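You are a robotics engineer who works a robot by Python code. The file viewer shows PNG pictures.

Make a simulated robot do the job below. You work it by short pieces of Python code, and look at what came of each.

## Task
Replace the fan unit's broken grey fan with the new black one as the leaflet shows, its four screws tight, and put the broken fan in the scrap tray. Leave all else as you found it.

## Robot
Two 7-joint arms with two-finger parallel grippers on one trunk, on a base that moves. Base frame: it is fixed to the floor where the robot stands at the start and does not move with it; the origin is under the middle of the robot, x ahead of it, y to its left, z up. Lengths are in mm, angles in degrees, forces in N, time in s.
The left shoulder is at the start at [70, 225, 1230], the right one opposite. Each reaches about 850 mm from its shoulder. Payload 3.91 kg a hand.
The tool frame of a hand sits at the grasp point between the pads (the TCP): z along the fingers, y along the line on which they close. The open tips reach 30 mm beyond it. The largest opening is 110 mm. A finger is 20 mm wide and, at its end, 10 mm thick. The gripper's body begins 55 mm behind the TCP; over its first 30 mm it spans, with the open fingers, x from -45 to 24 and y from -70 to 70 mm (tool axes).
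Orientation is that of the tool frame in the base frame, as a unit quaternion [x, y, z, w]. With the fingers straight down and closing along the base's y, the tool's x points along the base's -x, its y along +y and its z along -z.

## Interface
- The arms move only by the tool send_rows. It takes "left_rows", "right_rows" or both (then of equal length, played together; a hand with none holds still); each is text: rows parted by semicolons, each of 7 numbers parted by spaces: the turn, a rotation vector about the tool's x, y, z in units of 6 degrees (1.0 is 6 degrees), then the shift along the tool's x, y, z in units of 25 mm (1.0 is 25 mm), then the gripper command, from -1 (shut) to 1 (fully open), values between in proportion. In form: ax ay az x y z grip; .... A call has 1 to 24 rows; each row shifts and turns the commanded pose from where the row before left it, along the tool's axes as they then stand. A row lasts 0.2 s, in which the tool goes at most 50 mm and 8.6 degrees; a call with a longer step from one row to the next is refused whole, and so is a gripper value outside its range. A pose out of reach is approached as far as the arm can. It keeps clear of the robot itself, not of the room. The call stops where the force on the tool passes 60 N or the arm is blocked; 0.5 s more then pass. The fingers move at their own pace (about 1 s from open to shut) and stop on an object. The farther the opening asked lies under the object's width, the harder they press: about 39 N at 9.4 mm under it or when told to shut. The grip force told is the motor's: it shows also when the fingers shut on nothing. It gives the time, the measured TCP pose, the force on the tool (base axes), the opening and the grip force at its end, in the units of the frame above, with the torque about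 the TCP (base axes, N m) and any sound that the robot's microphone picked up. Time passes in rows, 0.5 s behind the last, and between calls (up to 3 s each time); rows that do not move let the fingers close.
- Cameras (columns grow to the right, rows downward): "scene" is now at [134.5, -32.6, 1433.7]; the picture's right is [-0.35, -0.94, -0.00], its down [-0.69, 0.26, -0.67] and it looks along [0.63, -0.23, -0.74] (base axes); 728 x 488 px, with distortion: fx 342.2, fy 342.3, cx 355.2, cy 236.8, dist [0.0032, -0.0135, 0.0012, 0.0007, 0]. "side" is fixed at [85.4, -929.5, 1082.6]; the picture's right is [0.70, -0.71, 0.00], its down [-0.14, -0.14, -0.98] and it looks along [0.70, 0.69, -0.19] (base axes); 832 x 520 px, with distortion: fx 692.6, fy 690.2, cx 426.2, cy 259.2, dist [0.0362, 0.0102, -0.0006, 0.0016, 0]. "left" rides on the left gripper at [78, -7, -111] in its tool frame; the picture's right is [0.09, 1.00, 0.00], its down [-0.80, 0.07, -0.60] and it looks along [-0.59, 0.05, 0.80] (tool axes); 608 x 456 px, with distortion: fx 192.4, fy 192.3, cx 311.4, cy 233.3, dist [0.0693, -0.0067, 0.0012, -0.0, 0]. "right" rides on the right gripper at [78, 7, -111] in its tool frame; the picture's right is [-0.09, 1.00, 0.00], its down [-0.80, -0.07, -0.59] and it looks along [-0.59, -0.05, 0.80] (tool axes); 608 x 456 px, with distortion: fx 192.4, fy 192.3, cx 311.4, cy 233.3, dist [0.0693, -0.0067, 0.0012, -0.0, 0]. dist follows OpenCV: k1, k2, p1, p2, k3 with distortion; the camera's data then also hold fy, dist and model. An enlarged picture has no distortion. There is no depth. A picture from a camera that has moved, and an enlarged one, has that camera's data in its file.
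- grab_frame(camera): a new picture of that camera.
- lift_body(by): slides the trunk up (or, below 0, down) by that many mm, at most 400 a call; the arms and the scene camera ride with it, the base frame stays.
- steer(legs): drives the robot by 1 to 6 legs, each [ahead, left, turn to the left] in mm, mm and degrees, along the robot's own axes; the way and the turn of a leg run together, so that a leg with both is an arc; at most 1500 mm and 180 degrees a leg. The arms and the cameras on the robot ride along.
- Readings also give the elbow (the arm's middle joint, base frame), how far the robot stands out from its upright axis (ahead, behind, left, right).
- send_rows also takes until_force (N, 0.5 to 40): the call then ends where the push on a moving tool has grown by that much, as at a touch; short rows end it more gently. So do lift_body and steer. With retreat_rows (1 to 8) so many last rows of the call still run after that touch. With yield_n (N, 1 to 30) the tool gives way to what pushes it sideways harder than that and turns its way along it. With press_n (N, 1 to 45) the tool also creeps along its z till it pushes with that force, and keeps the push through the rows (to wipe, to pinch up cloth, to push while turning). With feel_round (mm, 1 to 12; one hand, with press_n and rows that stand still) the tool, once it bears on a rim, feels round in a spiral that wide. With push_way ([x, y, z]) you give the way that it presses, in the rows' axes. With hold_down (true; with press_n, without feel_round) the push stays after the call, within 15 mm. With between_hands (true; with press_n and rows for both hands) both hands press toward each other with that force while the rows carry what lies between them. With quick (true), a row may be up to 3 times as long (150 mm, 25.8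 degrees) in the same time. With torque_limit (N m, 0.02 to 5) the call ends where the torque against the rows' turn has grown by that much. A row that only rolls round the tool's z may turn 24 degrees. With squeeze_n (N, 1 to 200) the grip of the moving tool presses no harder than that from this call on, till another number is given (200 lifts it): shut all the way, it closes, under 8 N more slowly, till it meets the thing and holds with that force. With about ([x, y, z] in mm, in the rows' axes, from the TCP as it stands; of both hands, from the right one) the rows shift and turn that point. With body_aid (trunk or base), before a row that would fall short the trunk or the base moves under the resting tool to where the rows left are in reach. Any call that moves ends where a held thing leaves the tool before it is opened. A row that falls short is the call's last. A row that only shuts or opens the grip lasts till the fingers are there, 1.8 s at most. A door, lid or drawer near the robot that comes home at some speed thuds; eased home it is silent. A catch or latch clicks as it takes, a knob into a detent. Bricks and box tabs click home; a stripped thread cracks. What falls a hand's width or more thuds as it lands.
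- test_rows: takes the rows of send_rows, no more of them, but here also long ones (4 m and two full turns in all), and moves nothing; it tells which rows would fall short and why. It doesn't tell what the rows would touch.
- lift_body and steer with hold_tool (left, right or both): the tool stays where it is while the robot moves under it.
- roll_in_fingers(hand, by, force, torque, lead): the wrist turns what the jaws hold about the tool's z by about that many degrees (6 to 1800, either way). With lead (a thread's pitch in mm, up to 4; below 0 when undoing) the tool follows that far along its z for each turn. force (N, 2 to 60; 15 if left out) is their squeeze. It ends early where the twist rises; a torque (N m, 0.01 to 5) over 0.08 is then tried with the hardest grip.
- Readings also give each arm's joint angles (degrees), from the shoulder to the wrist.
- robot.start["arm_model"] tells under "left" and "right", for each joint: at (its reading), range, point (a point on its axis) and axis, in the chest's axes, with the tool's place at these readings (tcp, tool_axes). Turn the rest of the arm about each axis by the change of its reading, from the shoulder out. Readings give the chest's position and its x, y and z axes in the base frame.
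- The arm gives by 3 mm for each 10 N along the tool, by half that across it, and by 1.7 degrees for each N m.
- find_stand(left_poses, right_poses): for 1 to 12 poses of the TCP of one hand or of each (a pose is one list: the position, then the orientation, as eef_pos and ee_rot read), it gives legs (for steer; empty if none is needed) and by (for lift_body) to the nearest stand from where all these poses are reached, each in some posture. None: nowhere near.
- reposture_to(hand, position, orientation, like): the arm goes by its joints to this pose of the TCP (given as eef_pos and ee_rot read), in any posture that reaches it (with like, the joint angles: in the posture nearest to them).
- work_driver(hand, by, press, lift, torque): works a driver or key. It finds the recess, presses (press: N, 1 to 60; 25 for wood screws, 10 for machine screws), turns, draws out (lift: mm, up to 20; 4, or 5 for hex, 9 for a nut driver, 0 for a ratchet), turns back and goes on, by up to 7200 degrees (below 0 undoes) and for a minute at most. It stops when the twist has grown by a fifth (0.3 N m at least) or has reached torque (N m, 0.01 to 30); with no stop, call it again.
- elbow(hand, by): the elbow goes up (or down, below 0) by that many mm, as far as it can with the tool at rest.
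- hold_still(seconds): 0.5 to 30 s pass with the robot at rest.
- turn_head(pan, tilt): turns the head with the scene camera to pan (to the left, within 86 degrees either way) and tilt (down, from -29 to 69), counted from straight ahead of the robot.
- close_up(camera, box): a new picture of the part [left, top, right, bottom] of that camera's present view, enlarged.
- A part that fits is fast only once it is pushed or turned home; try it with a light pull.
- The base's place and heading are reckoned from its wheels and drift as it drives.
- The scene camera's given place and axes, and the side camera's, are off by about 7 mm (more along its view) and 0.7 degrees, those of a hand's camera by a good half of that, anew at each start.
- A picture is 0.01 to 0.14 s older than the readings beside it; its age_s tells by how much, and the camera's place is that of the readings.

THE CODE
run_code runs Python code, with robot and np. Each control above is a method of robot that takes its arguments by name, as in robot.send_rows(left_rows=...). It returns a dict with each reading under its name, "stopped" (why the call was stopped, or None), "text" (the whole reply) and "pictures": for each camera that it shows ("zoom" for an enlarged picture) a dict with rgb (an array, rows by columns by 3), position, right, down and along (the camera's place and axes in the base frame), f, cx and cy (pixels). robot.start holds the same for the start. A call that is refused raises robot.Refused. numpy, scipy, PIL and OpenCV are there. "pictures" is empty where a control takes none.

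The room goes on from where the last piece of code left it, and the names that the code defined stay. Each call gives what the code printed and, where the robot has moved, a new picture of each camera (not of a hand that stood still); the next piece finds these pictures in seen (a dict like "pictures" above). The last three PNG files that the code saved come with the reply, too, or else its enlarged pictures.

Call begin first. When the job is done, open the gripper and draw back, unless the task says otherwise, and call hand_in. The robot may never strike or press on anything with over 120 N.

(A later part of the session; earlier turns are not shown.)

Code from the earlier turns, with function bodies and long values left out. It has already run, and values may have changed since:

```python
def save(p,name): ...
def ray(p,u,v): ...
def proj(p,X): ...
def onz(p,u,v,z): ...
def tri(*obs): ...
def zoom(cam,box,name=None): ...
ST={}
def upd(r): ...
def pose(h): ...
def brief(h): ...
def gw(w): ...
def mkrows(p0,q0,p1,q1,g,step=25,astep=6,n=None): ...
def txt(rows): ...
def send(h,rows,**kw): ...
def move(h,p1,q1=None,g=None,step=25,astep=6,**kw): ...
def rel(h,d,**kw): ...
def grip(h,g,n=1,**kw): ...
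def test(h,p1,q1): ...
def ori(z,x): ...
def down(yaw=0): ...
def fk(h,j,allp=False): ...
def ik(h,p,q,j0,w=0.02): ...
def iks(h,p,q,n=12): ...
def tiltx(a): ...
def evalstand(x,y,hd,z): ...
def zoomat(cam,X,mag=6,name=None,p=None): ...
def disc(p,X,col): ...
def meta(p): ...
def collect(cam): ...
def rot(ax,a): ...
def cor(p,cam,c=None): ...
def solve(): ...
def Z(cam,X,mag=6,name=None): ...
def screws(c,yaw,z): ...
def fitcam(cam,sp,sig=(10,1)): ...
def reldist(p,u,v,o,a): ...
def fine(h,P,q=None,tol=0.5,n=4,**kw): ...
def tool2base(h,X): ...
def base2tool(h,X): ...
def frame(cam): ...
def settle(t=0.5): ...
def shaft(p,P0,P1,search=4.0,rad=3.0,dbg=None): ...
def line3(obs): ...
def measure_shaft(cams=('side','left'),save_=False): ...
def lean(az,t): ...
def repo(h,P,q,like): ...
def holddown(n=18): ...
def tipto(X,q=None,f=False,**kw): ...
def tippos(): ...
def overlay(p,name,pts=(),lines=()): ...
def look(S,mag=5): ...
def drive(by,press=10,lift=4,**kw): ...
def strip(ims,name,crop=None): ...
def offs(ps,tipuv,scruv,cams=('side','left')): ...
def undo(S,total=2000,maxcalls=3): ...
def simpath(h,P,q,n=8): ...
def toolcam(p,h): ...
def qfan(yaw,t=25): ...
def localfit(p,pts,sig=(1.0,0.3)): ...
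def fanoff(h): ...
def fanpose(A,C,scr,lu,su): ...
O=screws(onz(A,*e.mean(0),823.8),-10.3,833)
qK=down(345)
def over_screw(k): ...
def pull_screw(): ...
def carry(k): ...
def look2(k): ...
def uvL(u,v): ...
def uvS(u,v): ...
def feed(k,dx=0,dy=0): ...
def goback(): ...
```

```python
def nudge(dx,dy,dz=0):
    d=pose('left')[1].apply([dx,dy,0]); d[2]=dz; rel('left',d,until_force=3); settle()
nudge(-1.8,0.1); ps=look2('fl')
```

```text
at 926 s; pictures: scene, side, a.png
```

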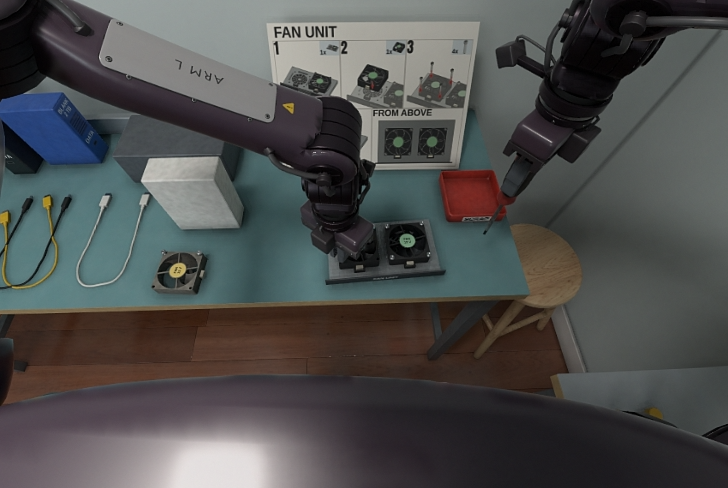

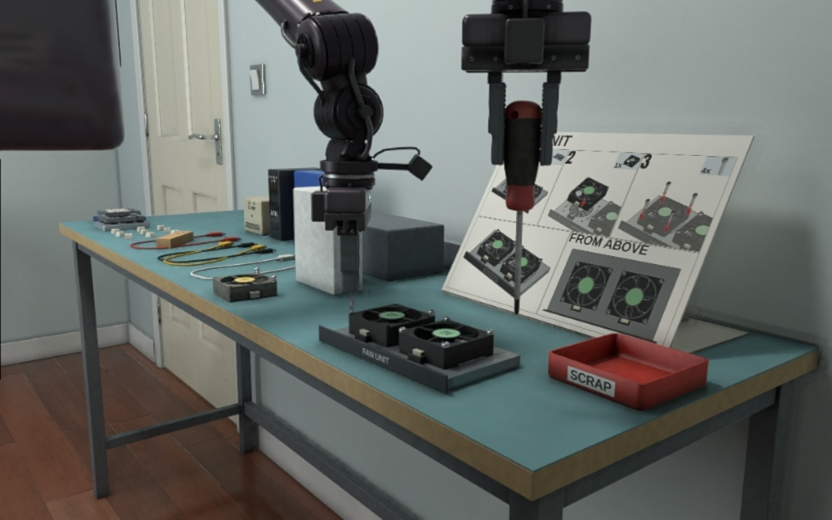

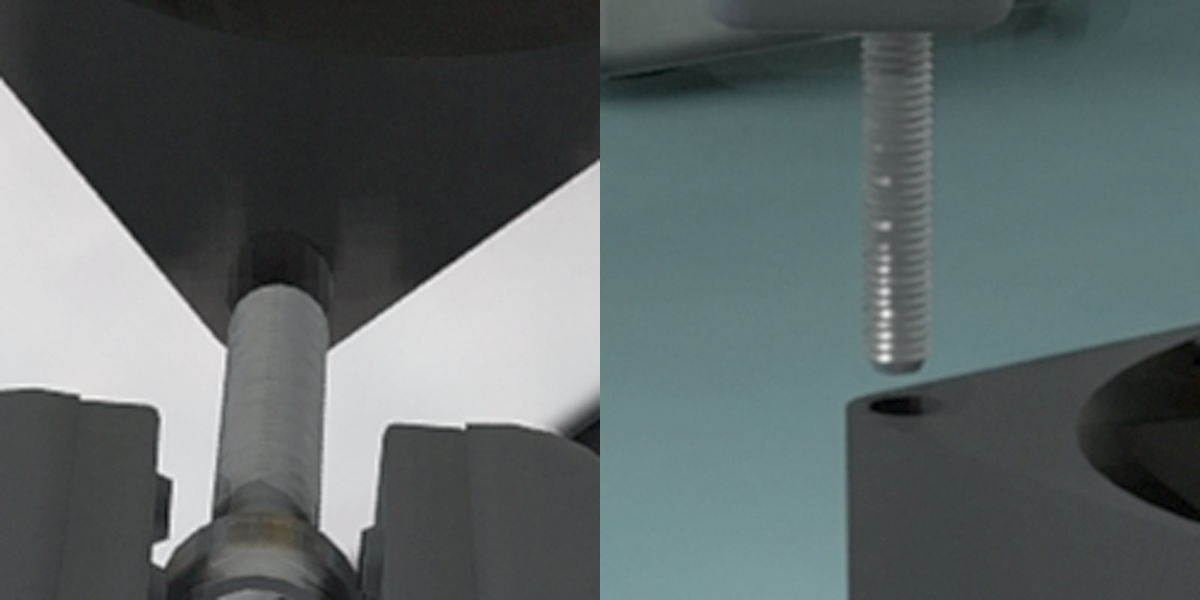

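```python
def insert(k):
    r=rel('left',[0,0,-8],step=1,until_force=2.5); settle(); brief('left'); ps=look2(k); return r
r=insert('fl')
```

```text
left [ 626.6 -266.3  892.6] z [0.003, 0.003, -1.0] x [0.708, -0.706, 0.0] F [0.2, -0.5, 0.2] T [-0.01, 0.01, -0.04] w 8.1 gf 22.4 j [108.0, 11.3, -125.0, 106.0, -55.6, 8.6, -33.0] stop None
at 928 s; pictures: scene, left, side, a.png
```

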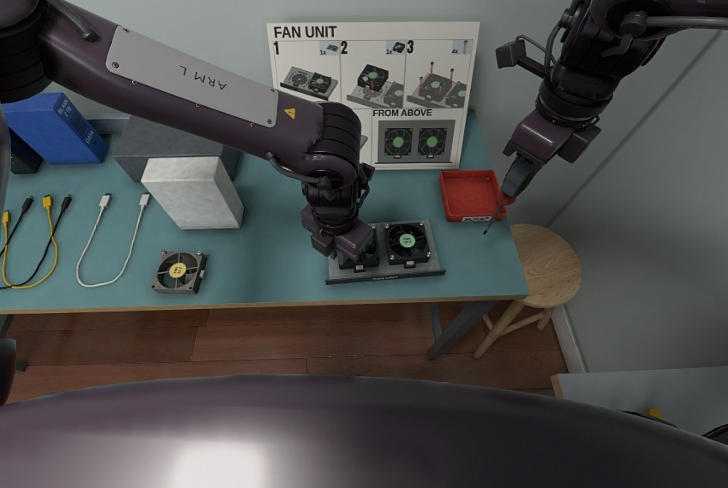

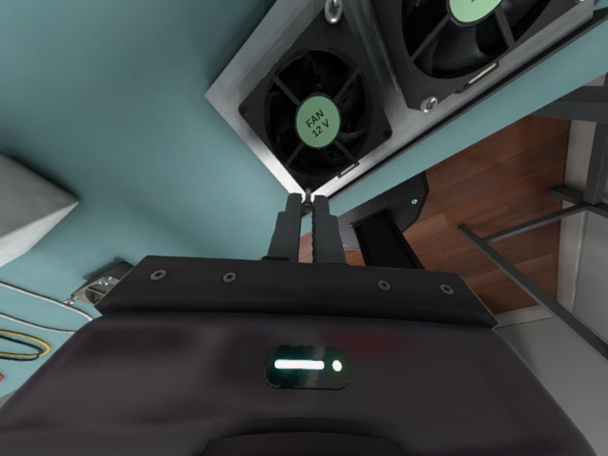

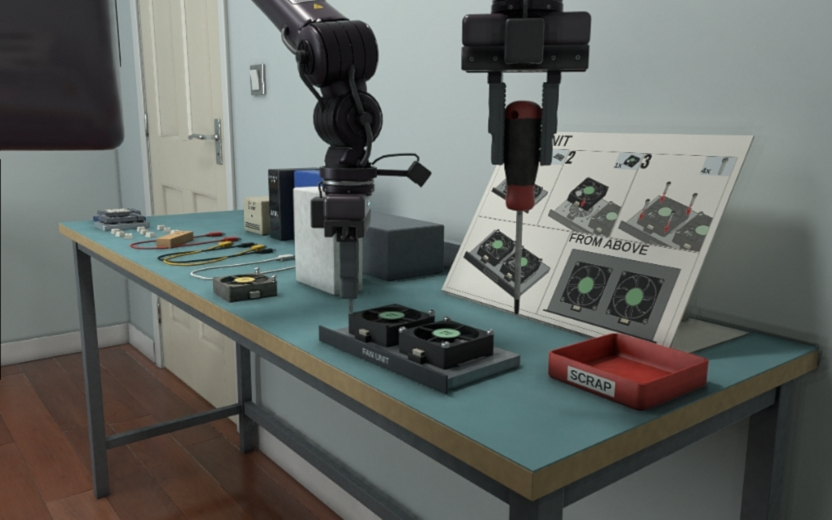

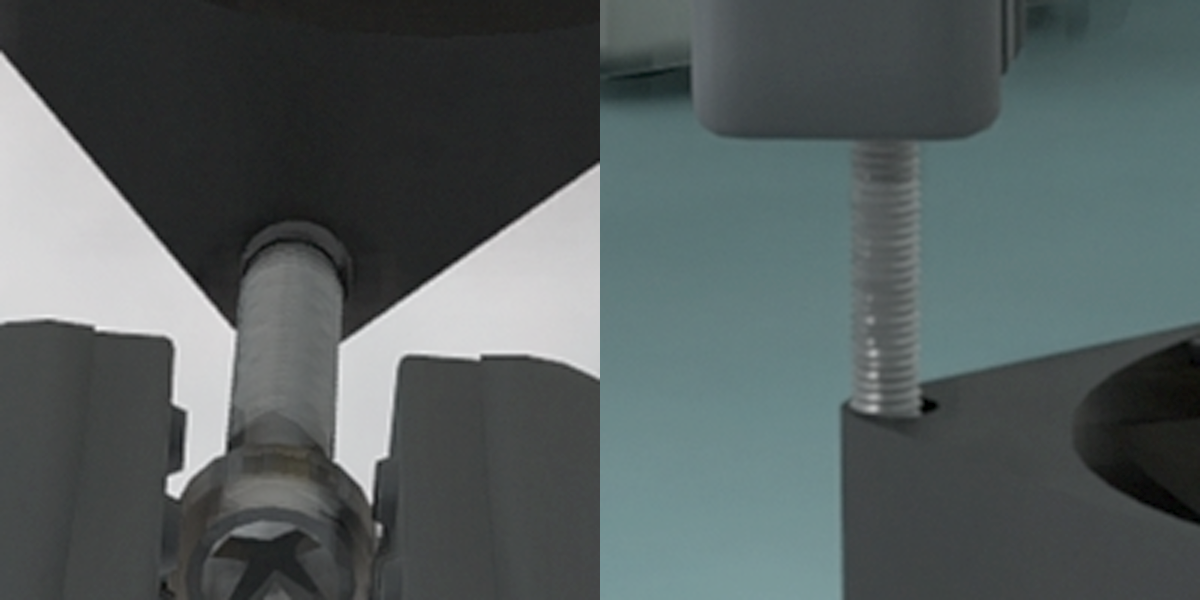

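```python
nudge(0.9,0.2,-2); ps=look2('fl')
C=feed('fl',0.3,0)
```

```text
left [ 626.7 -267.5  871.2] z [0.003, 0.003, -1.0] x [0.708, -0.706, 0.0] F [-0.8, 0.2, -0.1] T [0.01, 0.02, 0.03] w 8.1 gf 22.6 j [105.3, 10.2, -126.4, 103.9, -54.3, 6.7, -33.8] stop None
at 935 s; pictures: scene, left, side, a.png, b.png
```

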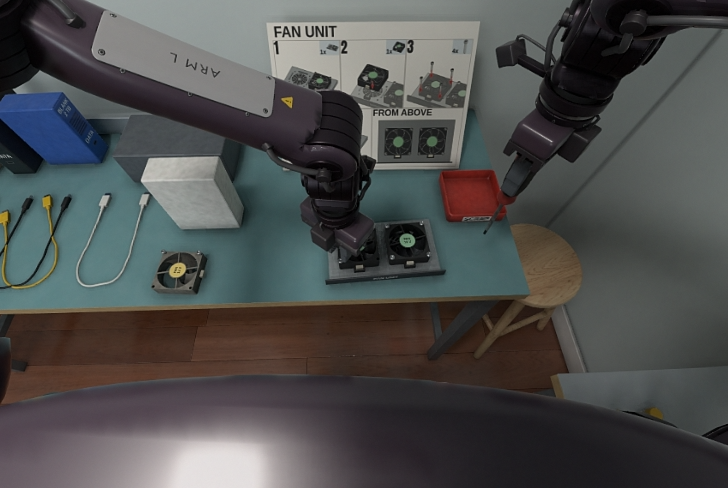

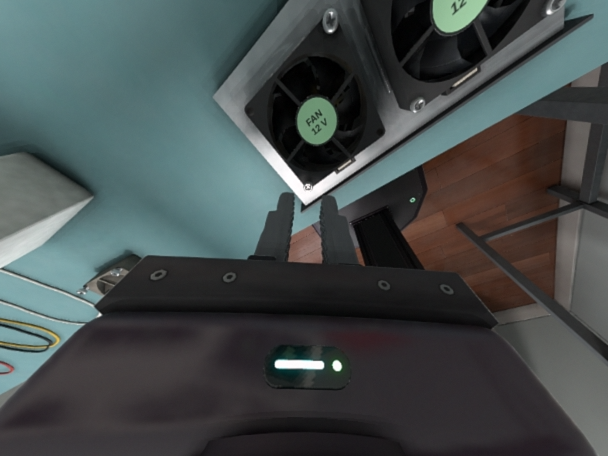

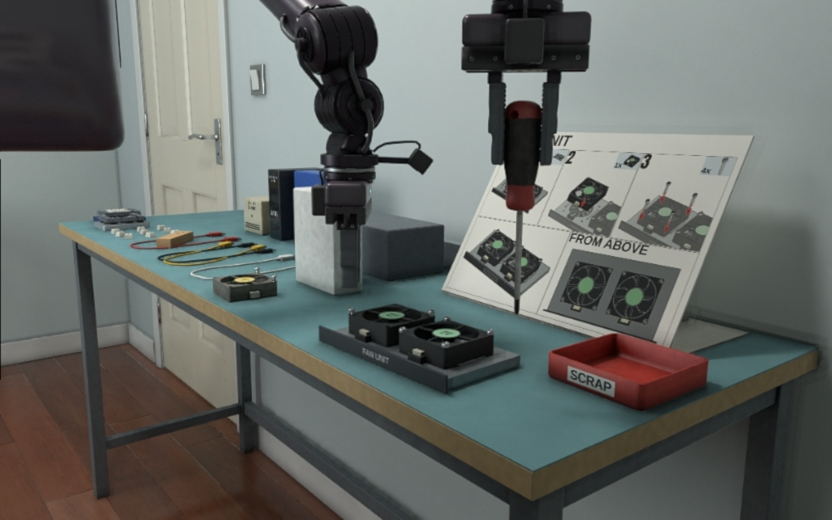

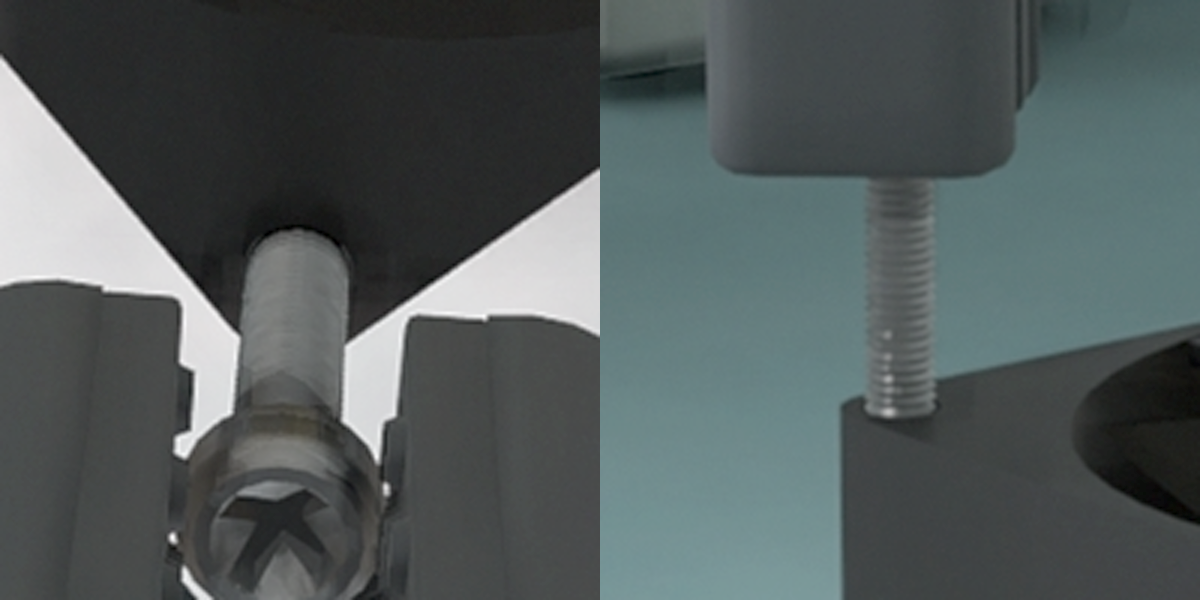

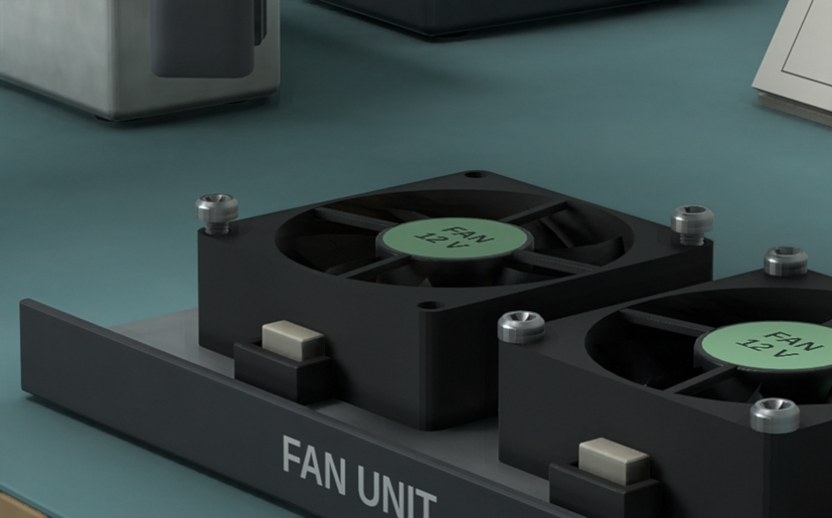

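```python
qK=down(350)
goback(); move('left',[O['br'][0],O['br'][1],905],qK,until_force=5); A,C=over_screw('br')
```

```text
left [694.2   6.4 857.4] z [-0.002, -0.004, -1.0] x [-0.984, 0.177, 0.002] F [0.0, 0.2, -0.8] T [-0.01, -0.02, 0.0] w 20.0 gf 0.0 j [98.6, 61.4, -122.2, 106.2, -65.0, -2.5, 132.9] stop None
head top centre should be at [324.11 233.64]
at 953 s; pictures: scene, left, side, a.png, b.png
```

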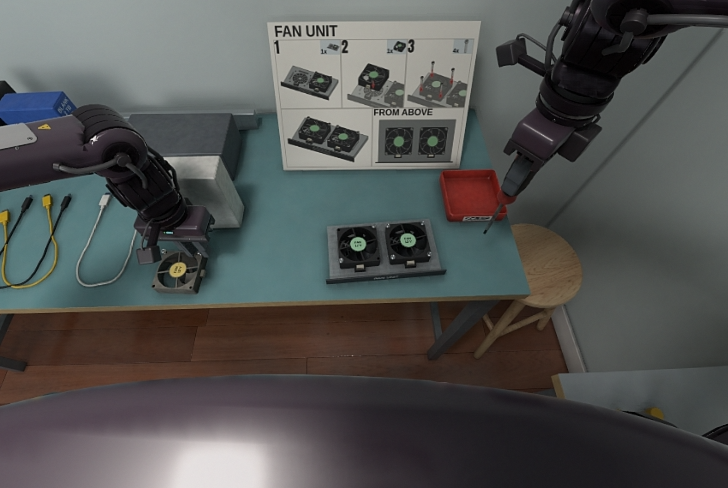

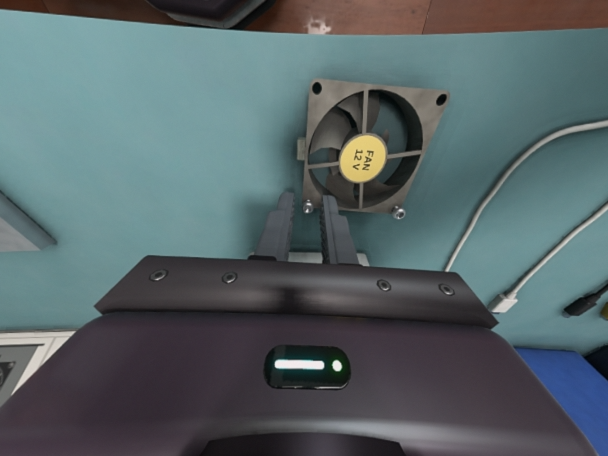

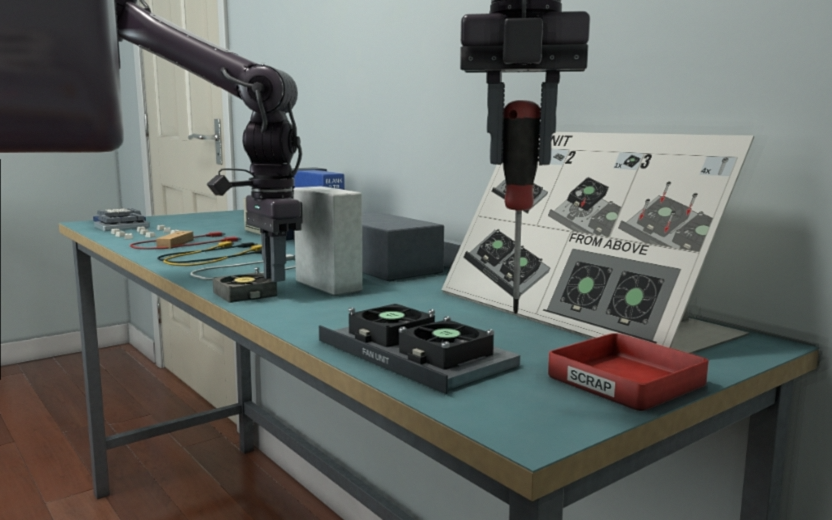

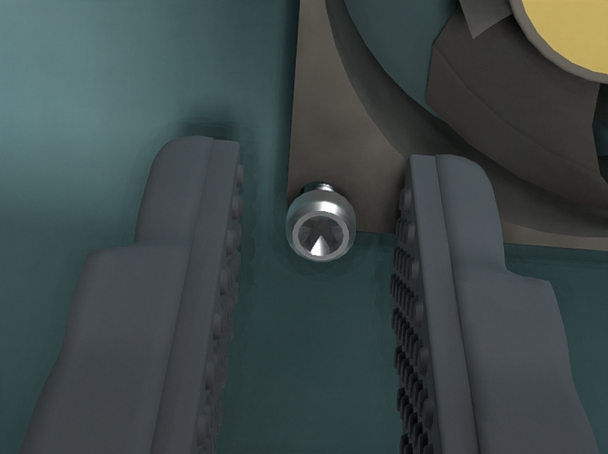

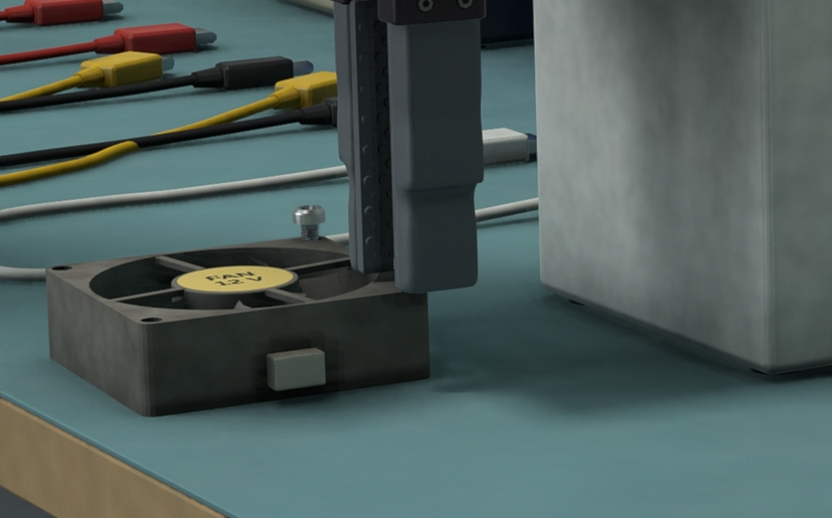

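```python
A=pull_screw()
if 7<ST['left_gripper_width']<9.5:
    carry('bl'); ps=look2('bl')
```

```text
left [693.6   4.9 858.1] z [-0.01, 0.001, -1.0] x [-0.984, 0.175, 0.01] F [-0.2, 0.2, -0.2] T [-0.02, -0.03, -0.03] w 8.1 gf 26.3 j [98.5, 61.0, -122.1, 106.1, -65.5, -2.5, 133.3] stop None
left [694.3   4.7 895.5] z [-0.01, 0.001, -1.0] x [-0.984, 0.175, 0.01] F [0.1, -0.3, -0.7] T [0.04, 0.0, -0.02] w 8.1 gf 26.9 j [101.8, 62.9, -119.4, 108.6, -70.7, -0.7, 134.1] stop None
left [ 701.6 -273.7  900.1] z [-0.002, 0.001, -1.0] x [0.707, -0.707, -0.002] F [0.5, 0.0, 0.1] T [0.01, -0.01, 0.04] w 8.1 gf 26.9 j [106.4, 10.0, -125.7, 90.9, -57.0, 15.5, -44.6] stop None
at 973 s; pictures: scene, left, side, b.png, a.png
```

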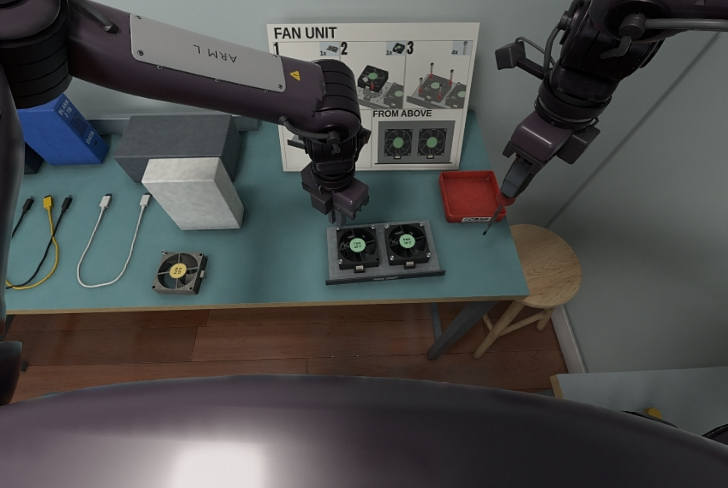

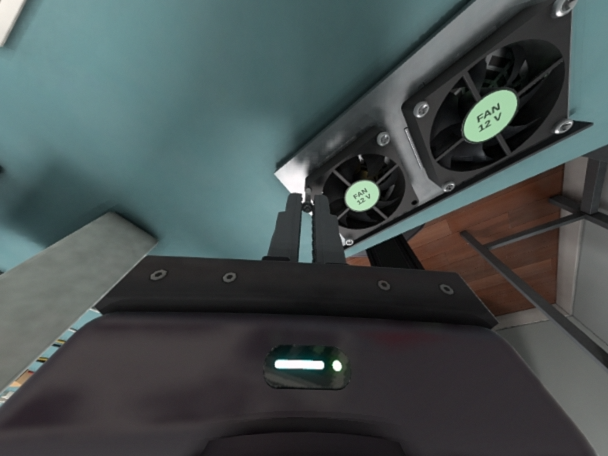

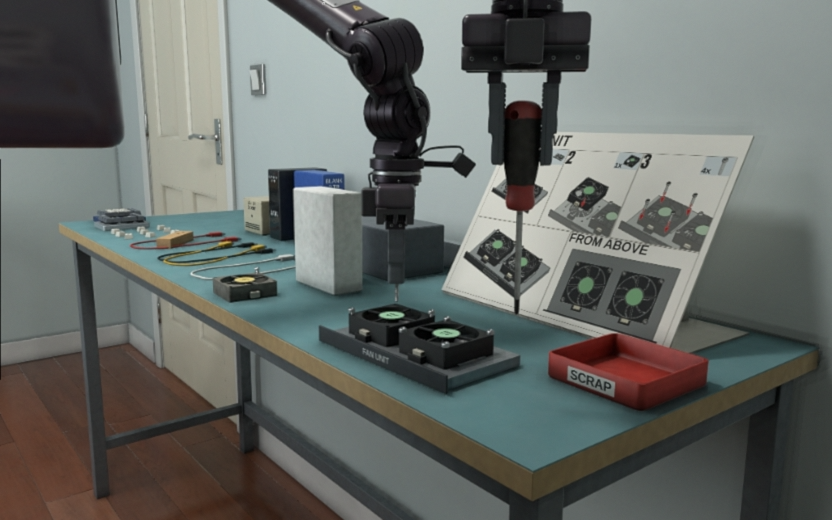

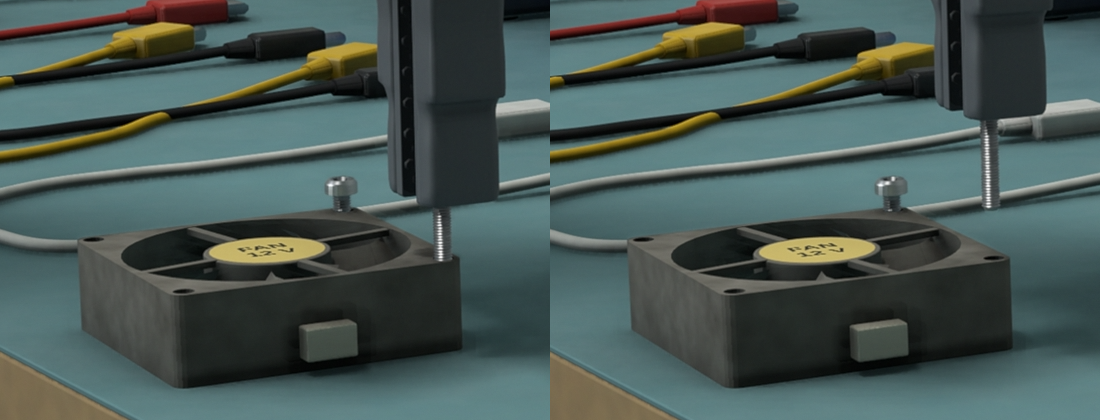

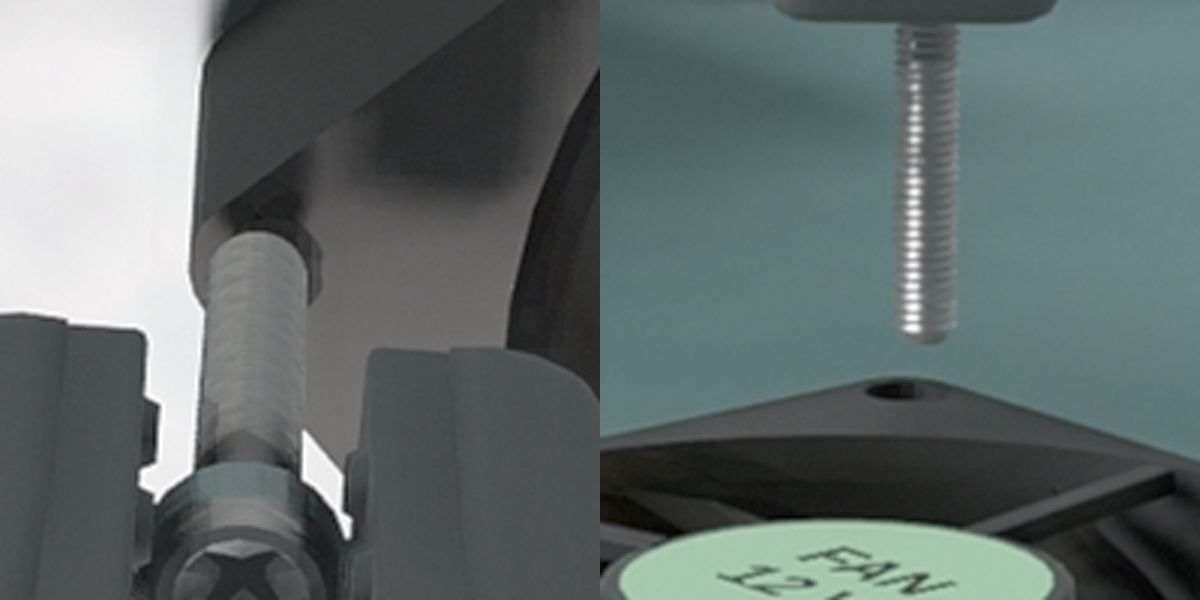

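```python
nudge(-1.5,0.5,-1.5); ps=look2('bl')
```

```text
at 974 s; pictures: scene, side, a.png
```

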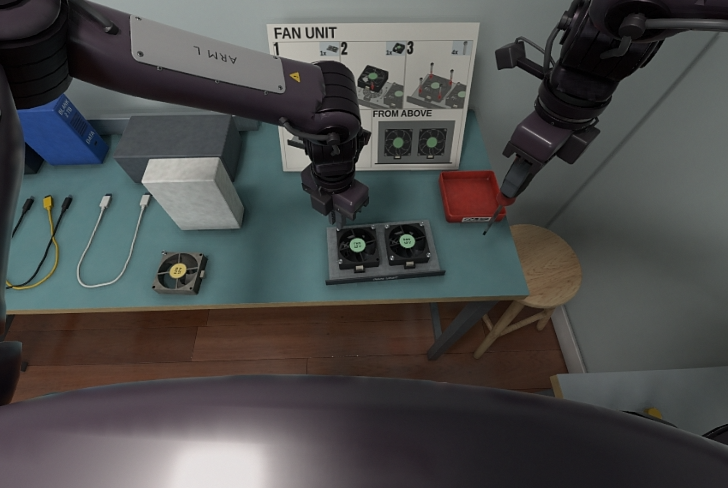

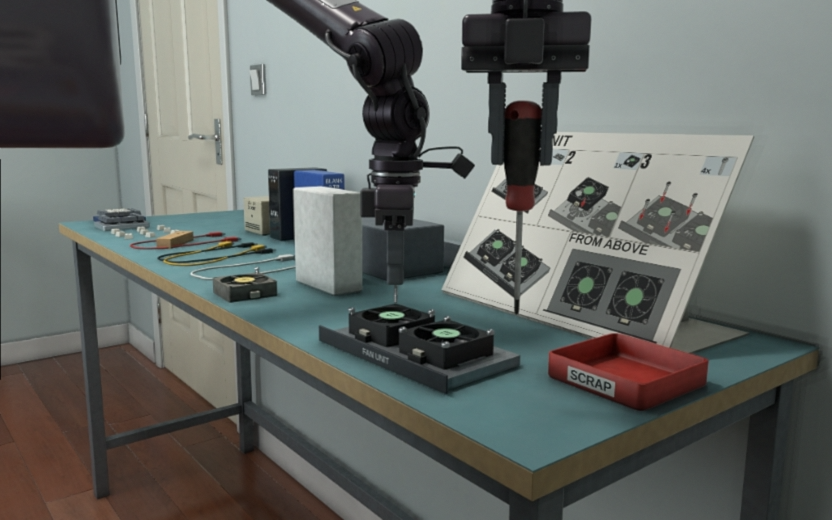

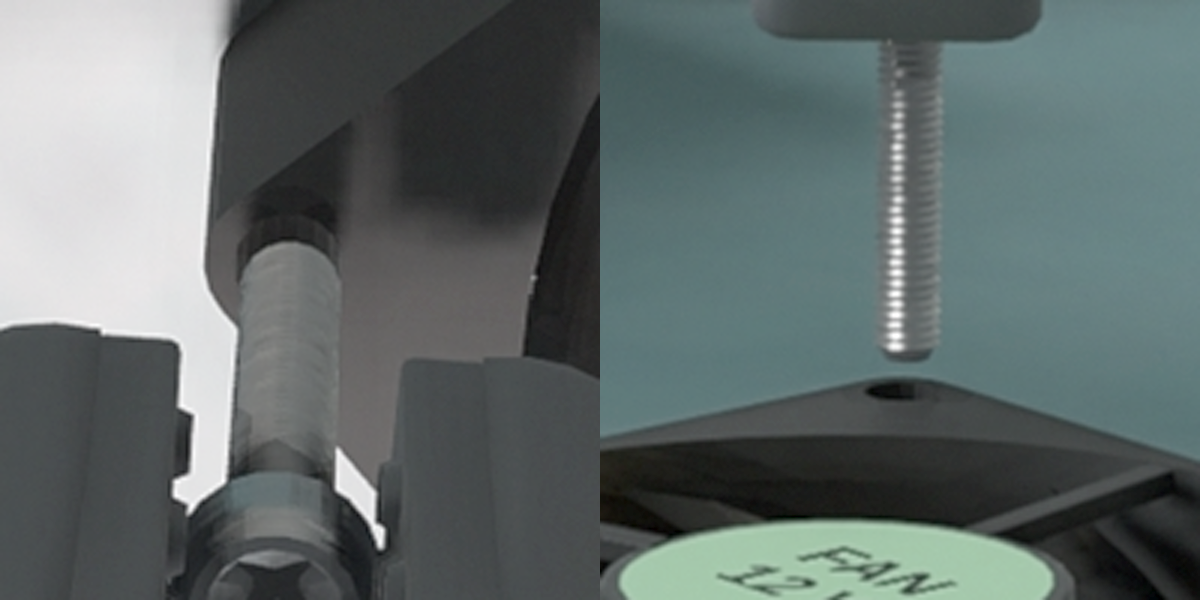

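```python
nudge(-0.5,-0.1,-0.5); r=insert('bl')
```

```text
left [ 699.7 -271.1  888.6] z [-0.002, 0.001, -1.0] x [0.707, -0.707, -0.002] F [0.1, 0.0, 0.3] T [0.02, -0.02, 0.0] w 8.1 gf 26.8 j [105.3, 9.9, -126.2, 90.7, -56.3, 14.5, -44.7] stop None
at 978 s; pictures: scene, left, side, a.png
```

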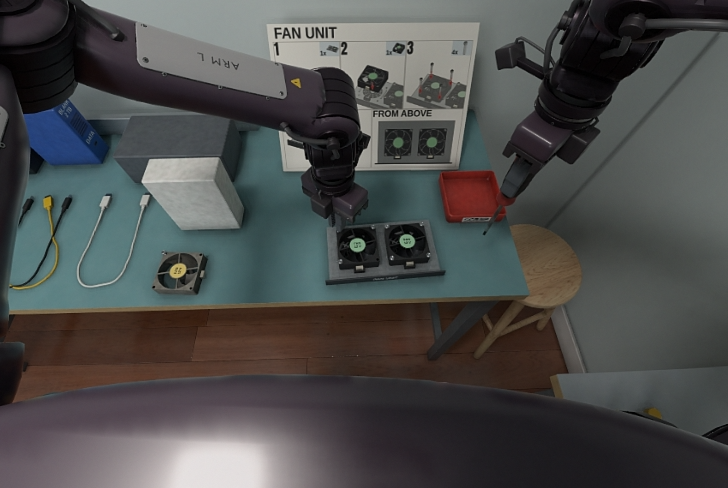

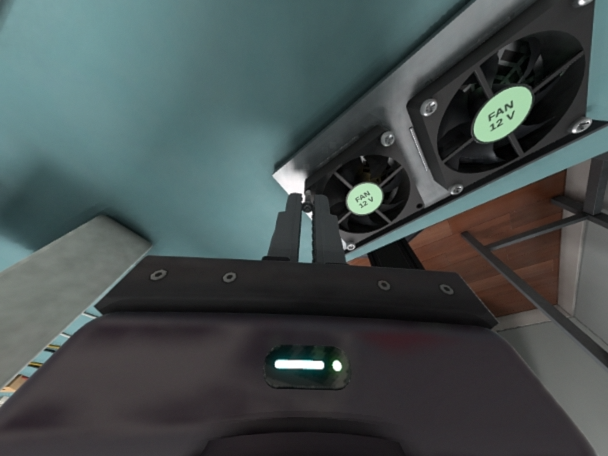

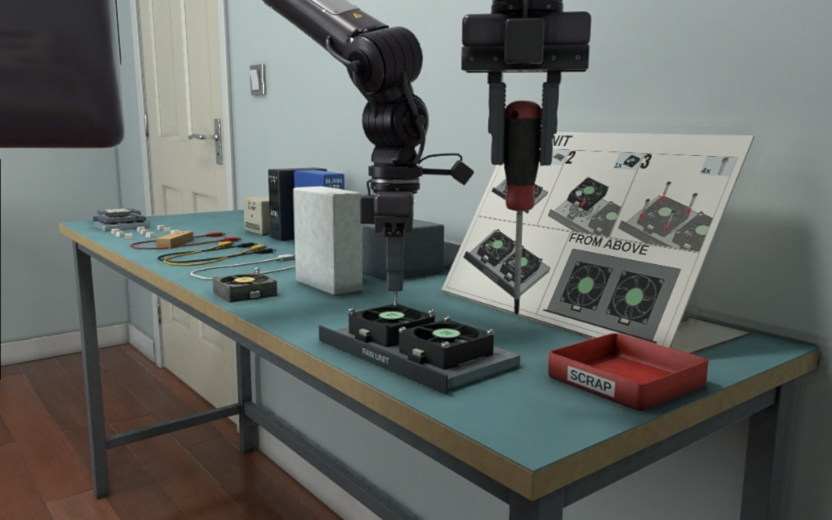

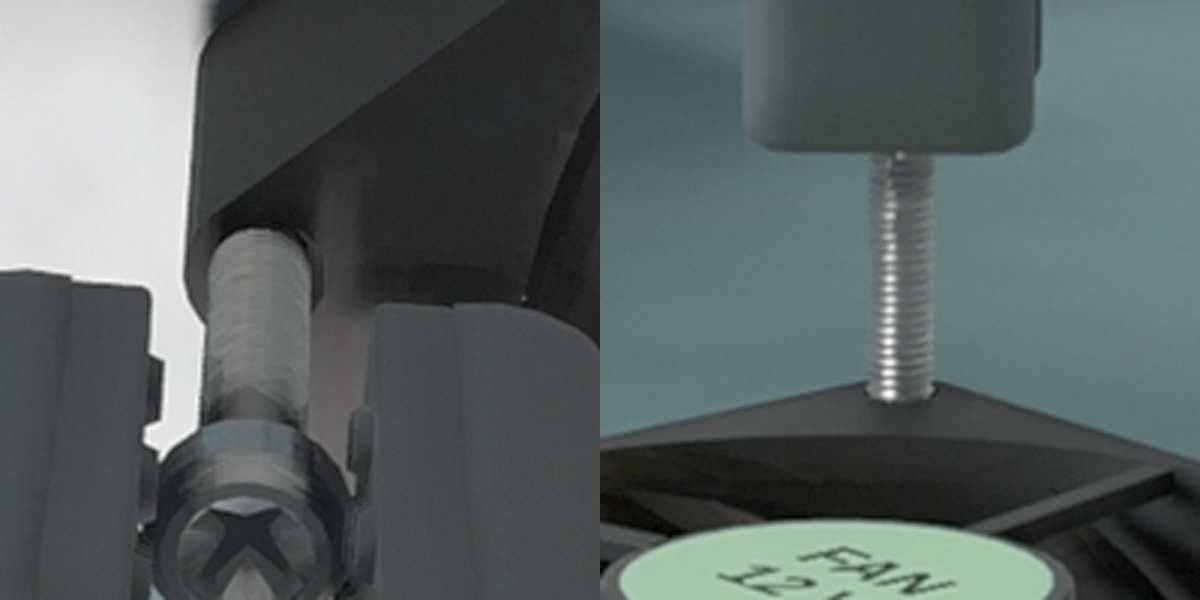

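```python
C=feed('bl',0,0.4); save(C,'c.png')
qK=down(353)
goback(); move('left',[O['bl'][0],O['bl'][1],935],qK); move('left',[O['bl'][0],O['bl'][1],890],qK,until_force=4); A,C=over_screw('bl')
```

```text
left [ 699.7 -271.5  871.7] z [-0.002, 0.001, -1.0] x [0.707, -0.707, -0.002] F [0.3, -1.3, -0.1] T [-0.03, -0.03, -0.03] w 8.1 gf 26.5 j [103.3, 9.3, -127.0, 89.4, -55.3, 13.2, -45.1] stop None
left [707.   73.7 856. ] z [0.0, 0.006, -1.0] x [-0.993, 0.12, 0.0] F [-0.3, 0.0, -0.1] T [0.01, 0.01, 0.03] w 19.9 gf 0.0 j [99.1, 68.9, -122.4, 101.1, -65.9, -1.6, 124.2] stop None
head top centre should be at [299.11 233.14]
at 1002 s; pictures: scene, left, side, c.png, a.png, b.png
```

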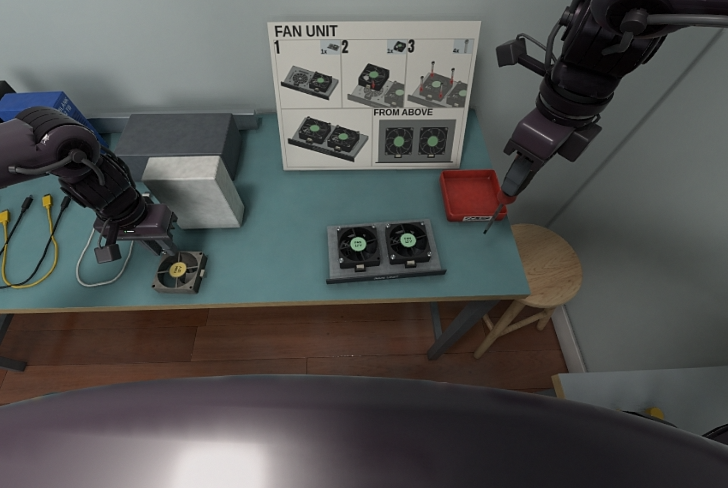

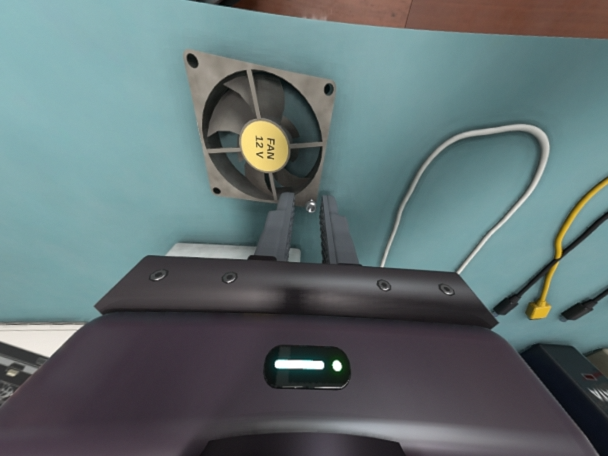

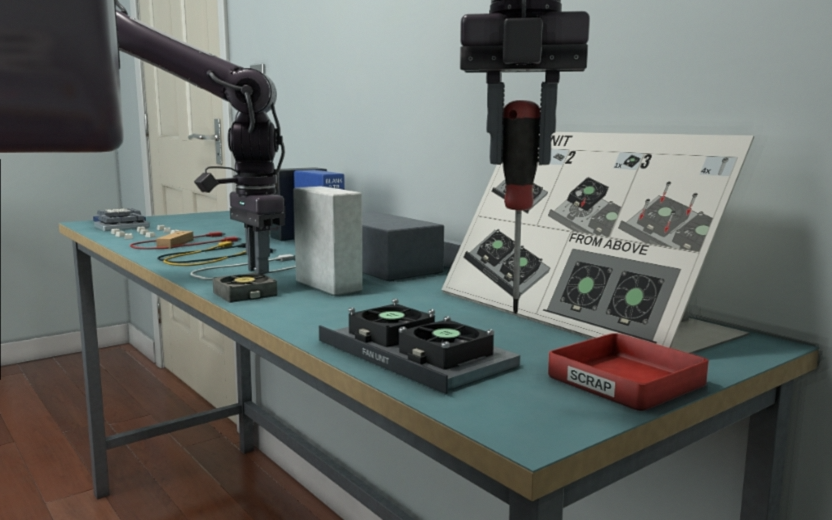

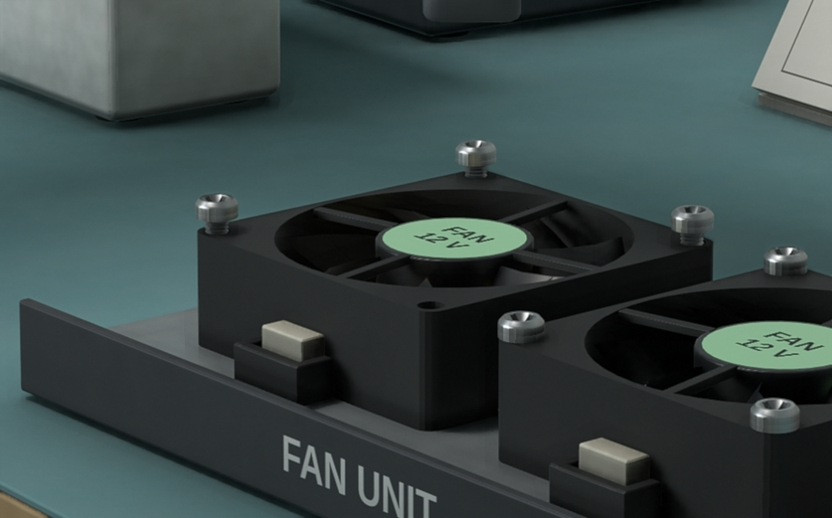

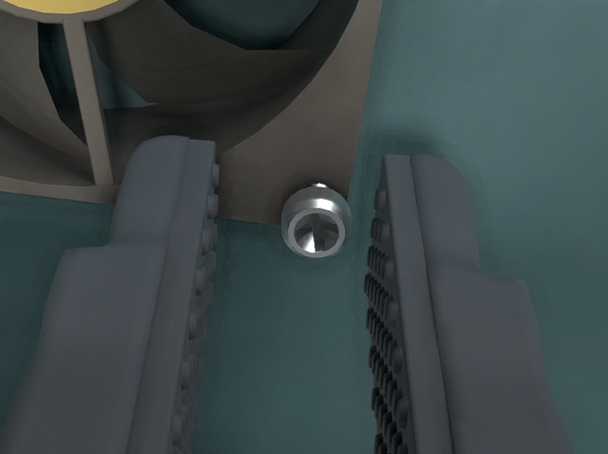

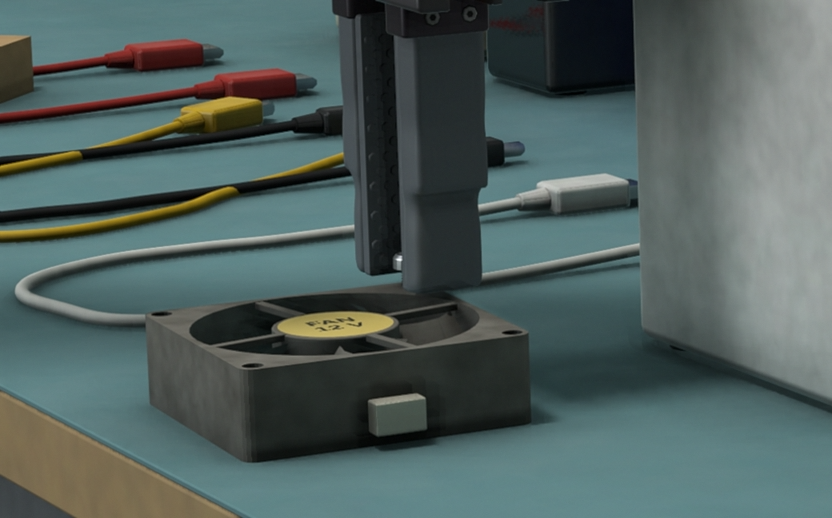

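```python
nudge(0.2,2.0,0)
A=pull_screw()
if 7<ST['left_gripper_width']<9.5:
    rel('left',[0,0,25]); rel('left',[-35,-30,0]); rel('left',[0,0,-20])
    carry('fr'); ps=look2('fr')
```

```text
left [707.2  75.5 857. ] z [0.004, 0.002, -1.0] x [-0.993, 0.12, -0.004] F [0.1, -0.3, -0.3] T [0.01, -0.01, 0.03] w 7.9 gf 30.1 j [99.1, 69.2, -122.3, 100.8, -65.8, -1.4, 123.7] stop None
left [706.6  76.2 894.3] z [0.004, 0.002, -1.0] x [-0.993, 0.12, -0.004] F [0.8, 0.1, -0.3] T [0.01, 0.01, 0.0] w 7.9 gf 29.7 j [103.1, 71.6, -119.4, 103.6, -72.4, -0.2, 124.2] stop None
left [ 625.4 -340.2  899.8] z [-0.002, 0.001, -1.0] x [0.702, -0.712, -0.002] F [-0.3, 1.1, -0.6] T [-0.02, 0.0, 0.01] w 7.9 gf 29.6 j [107.3, -0.4, -121.3, 94.9, -57.4, 14.5, -30.6] stop None
at 1027 s; pictures: scene, left, side, b.png, a.png
```

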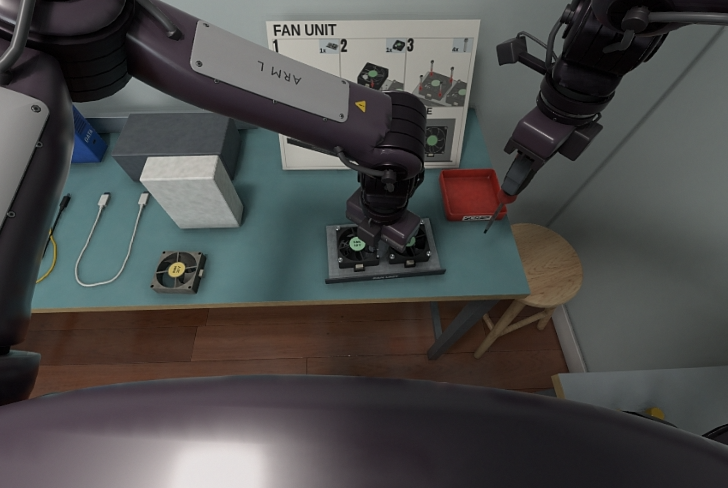

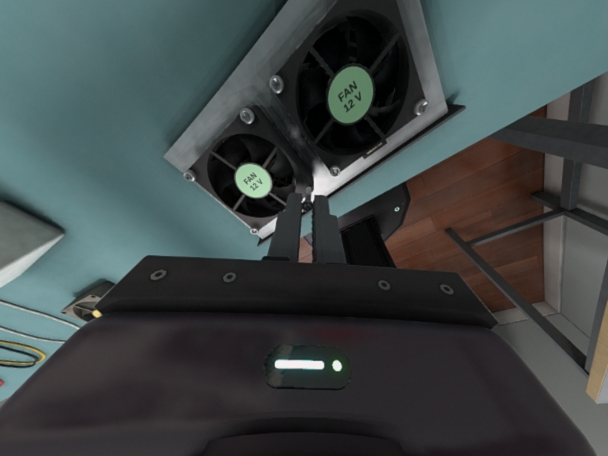

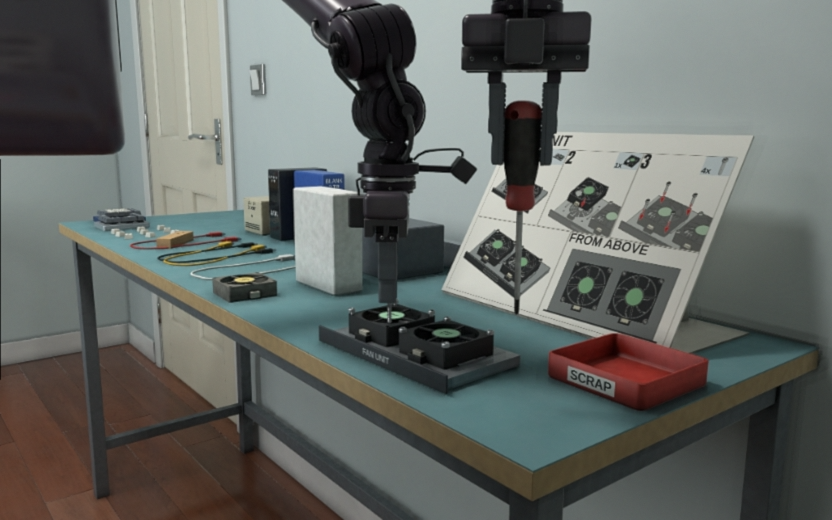

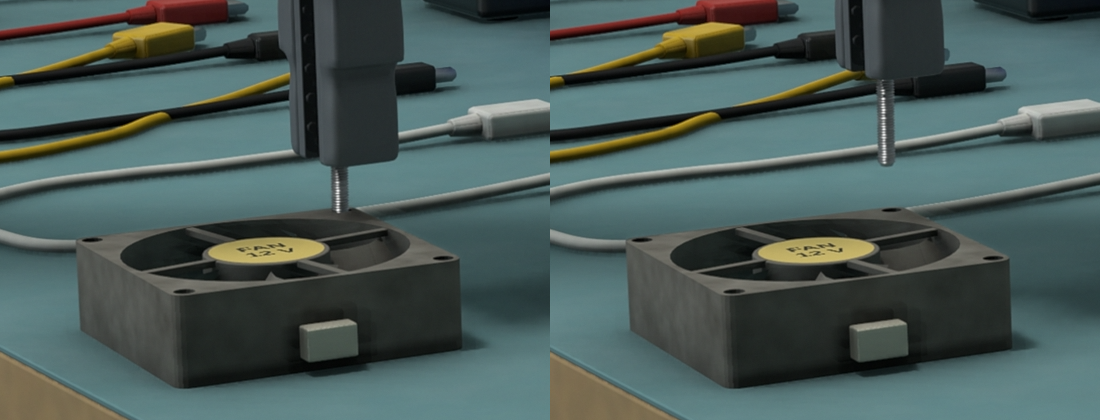

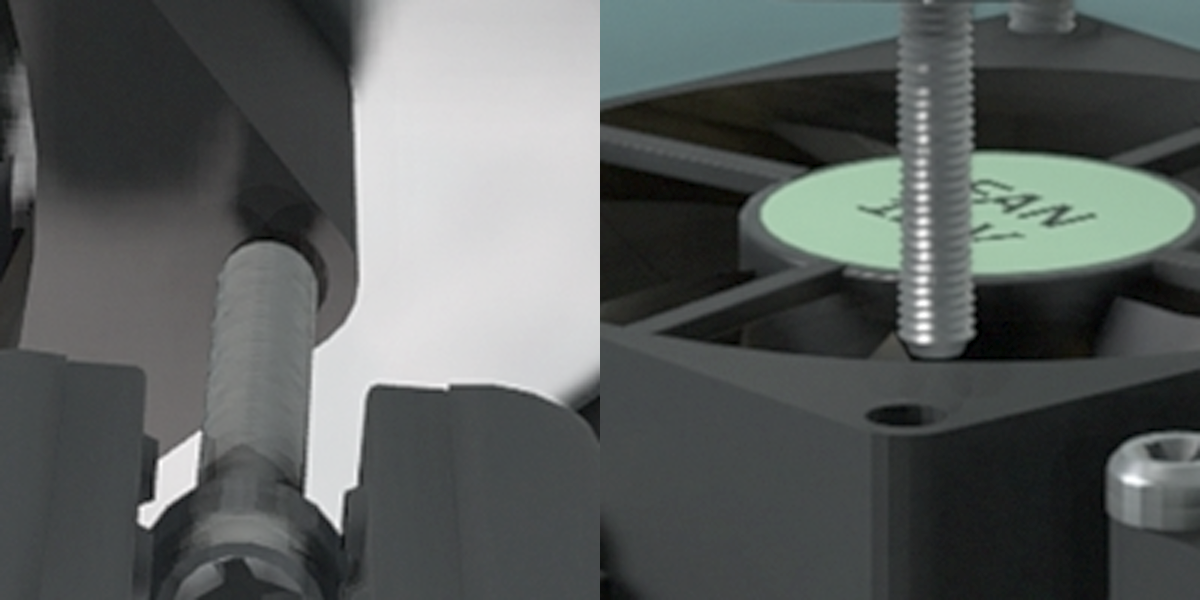

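```python
nudge(-2.0,0.4,-1.8); ps=look2('fr')
```

```text
at 1028 s; pictures: scene, side, a.png
```

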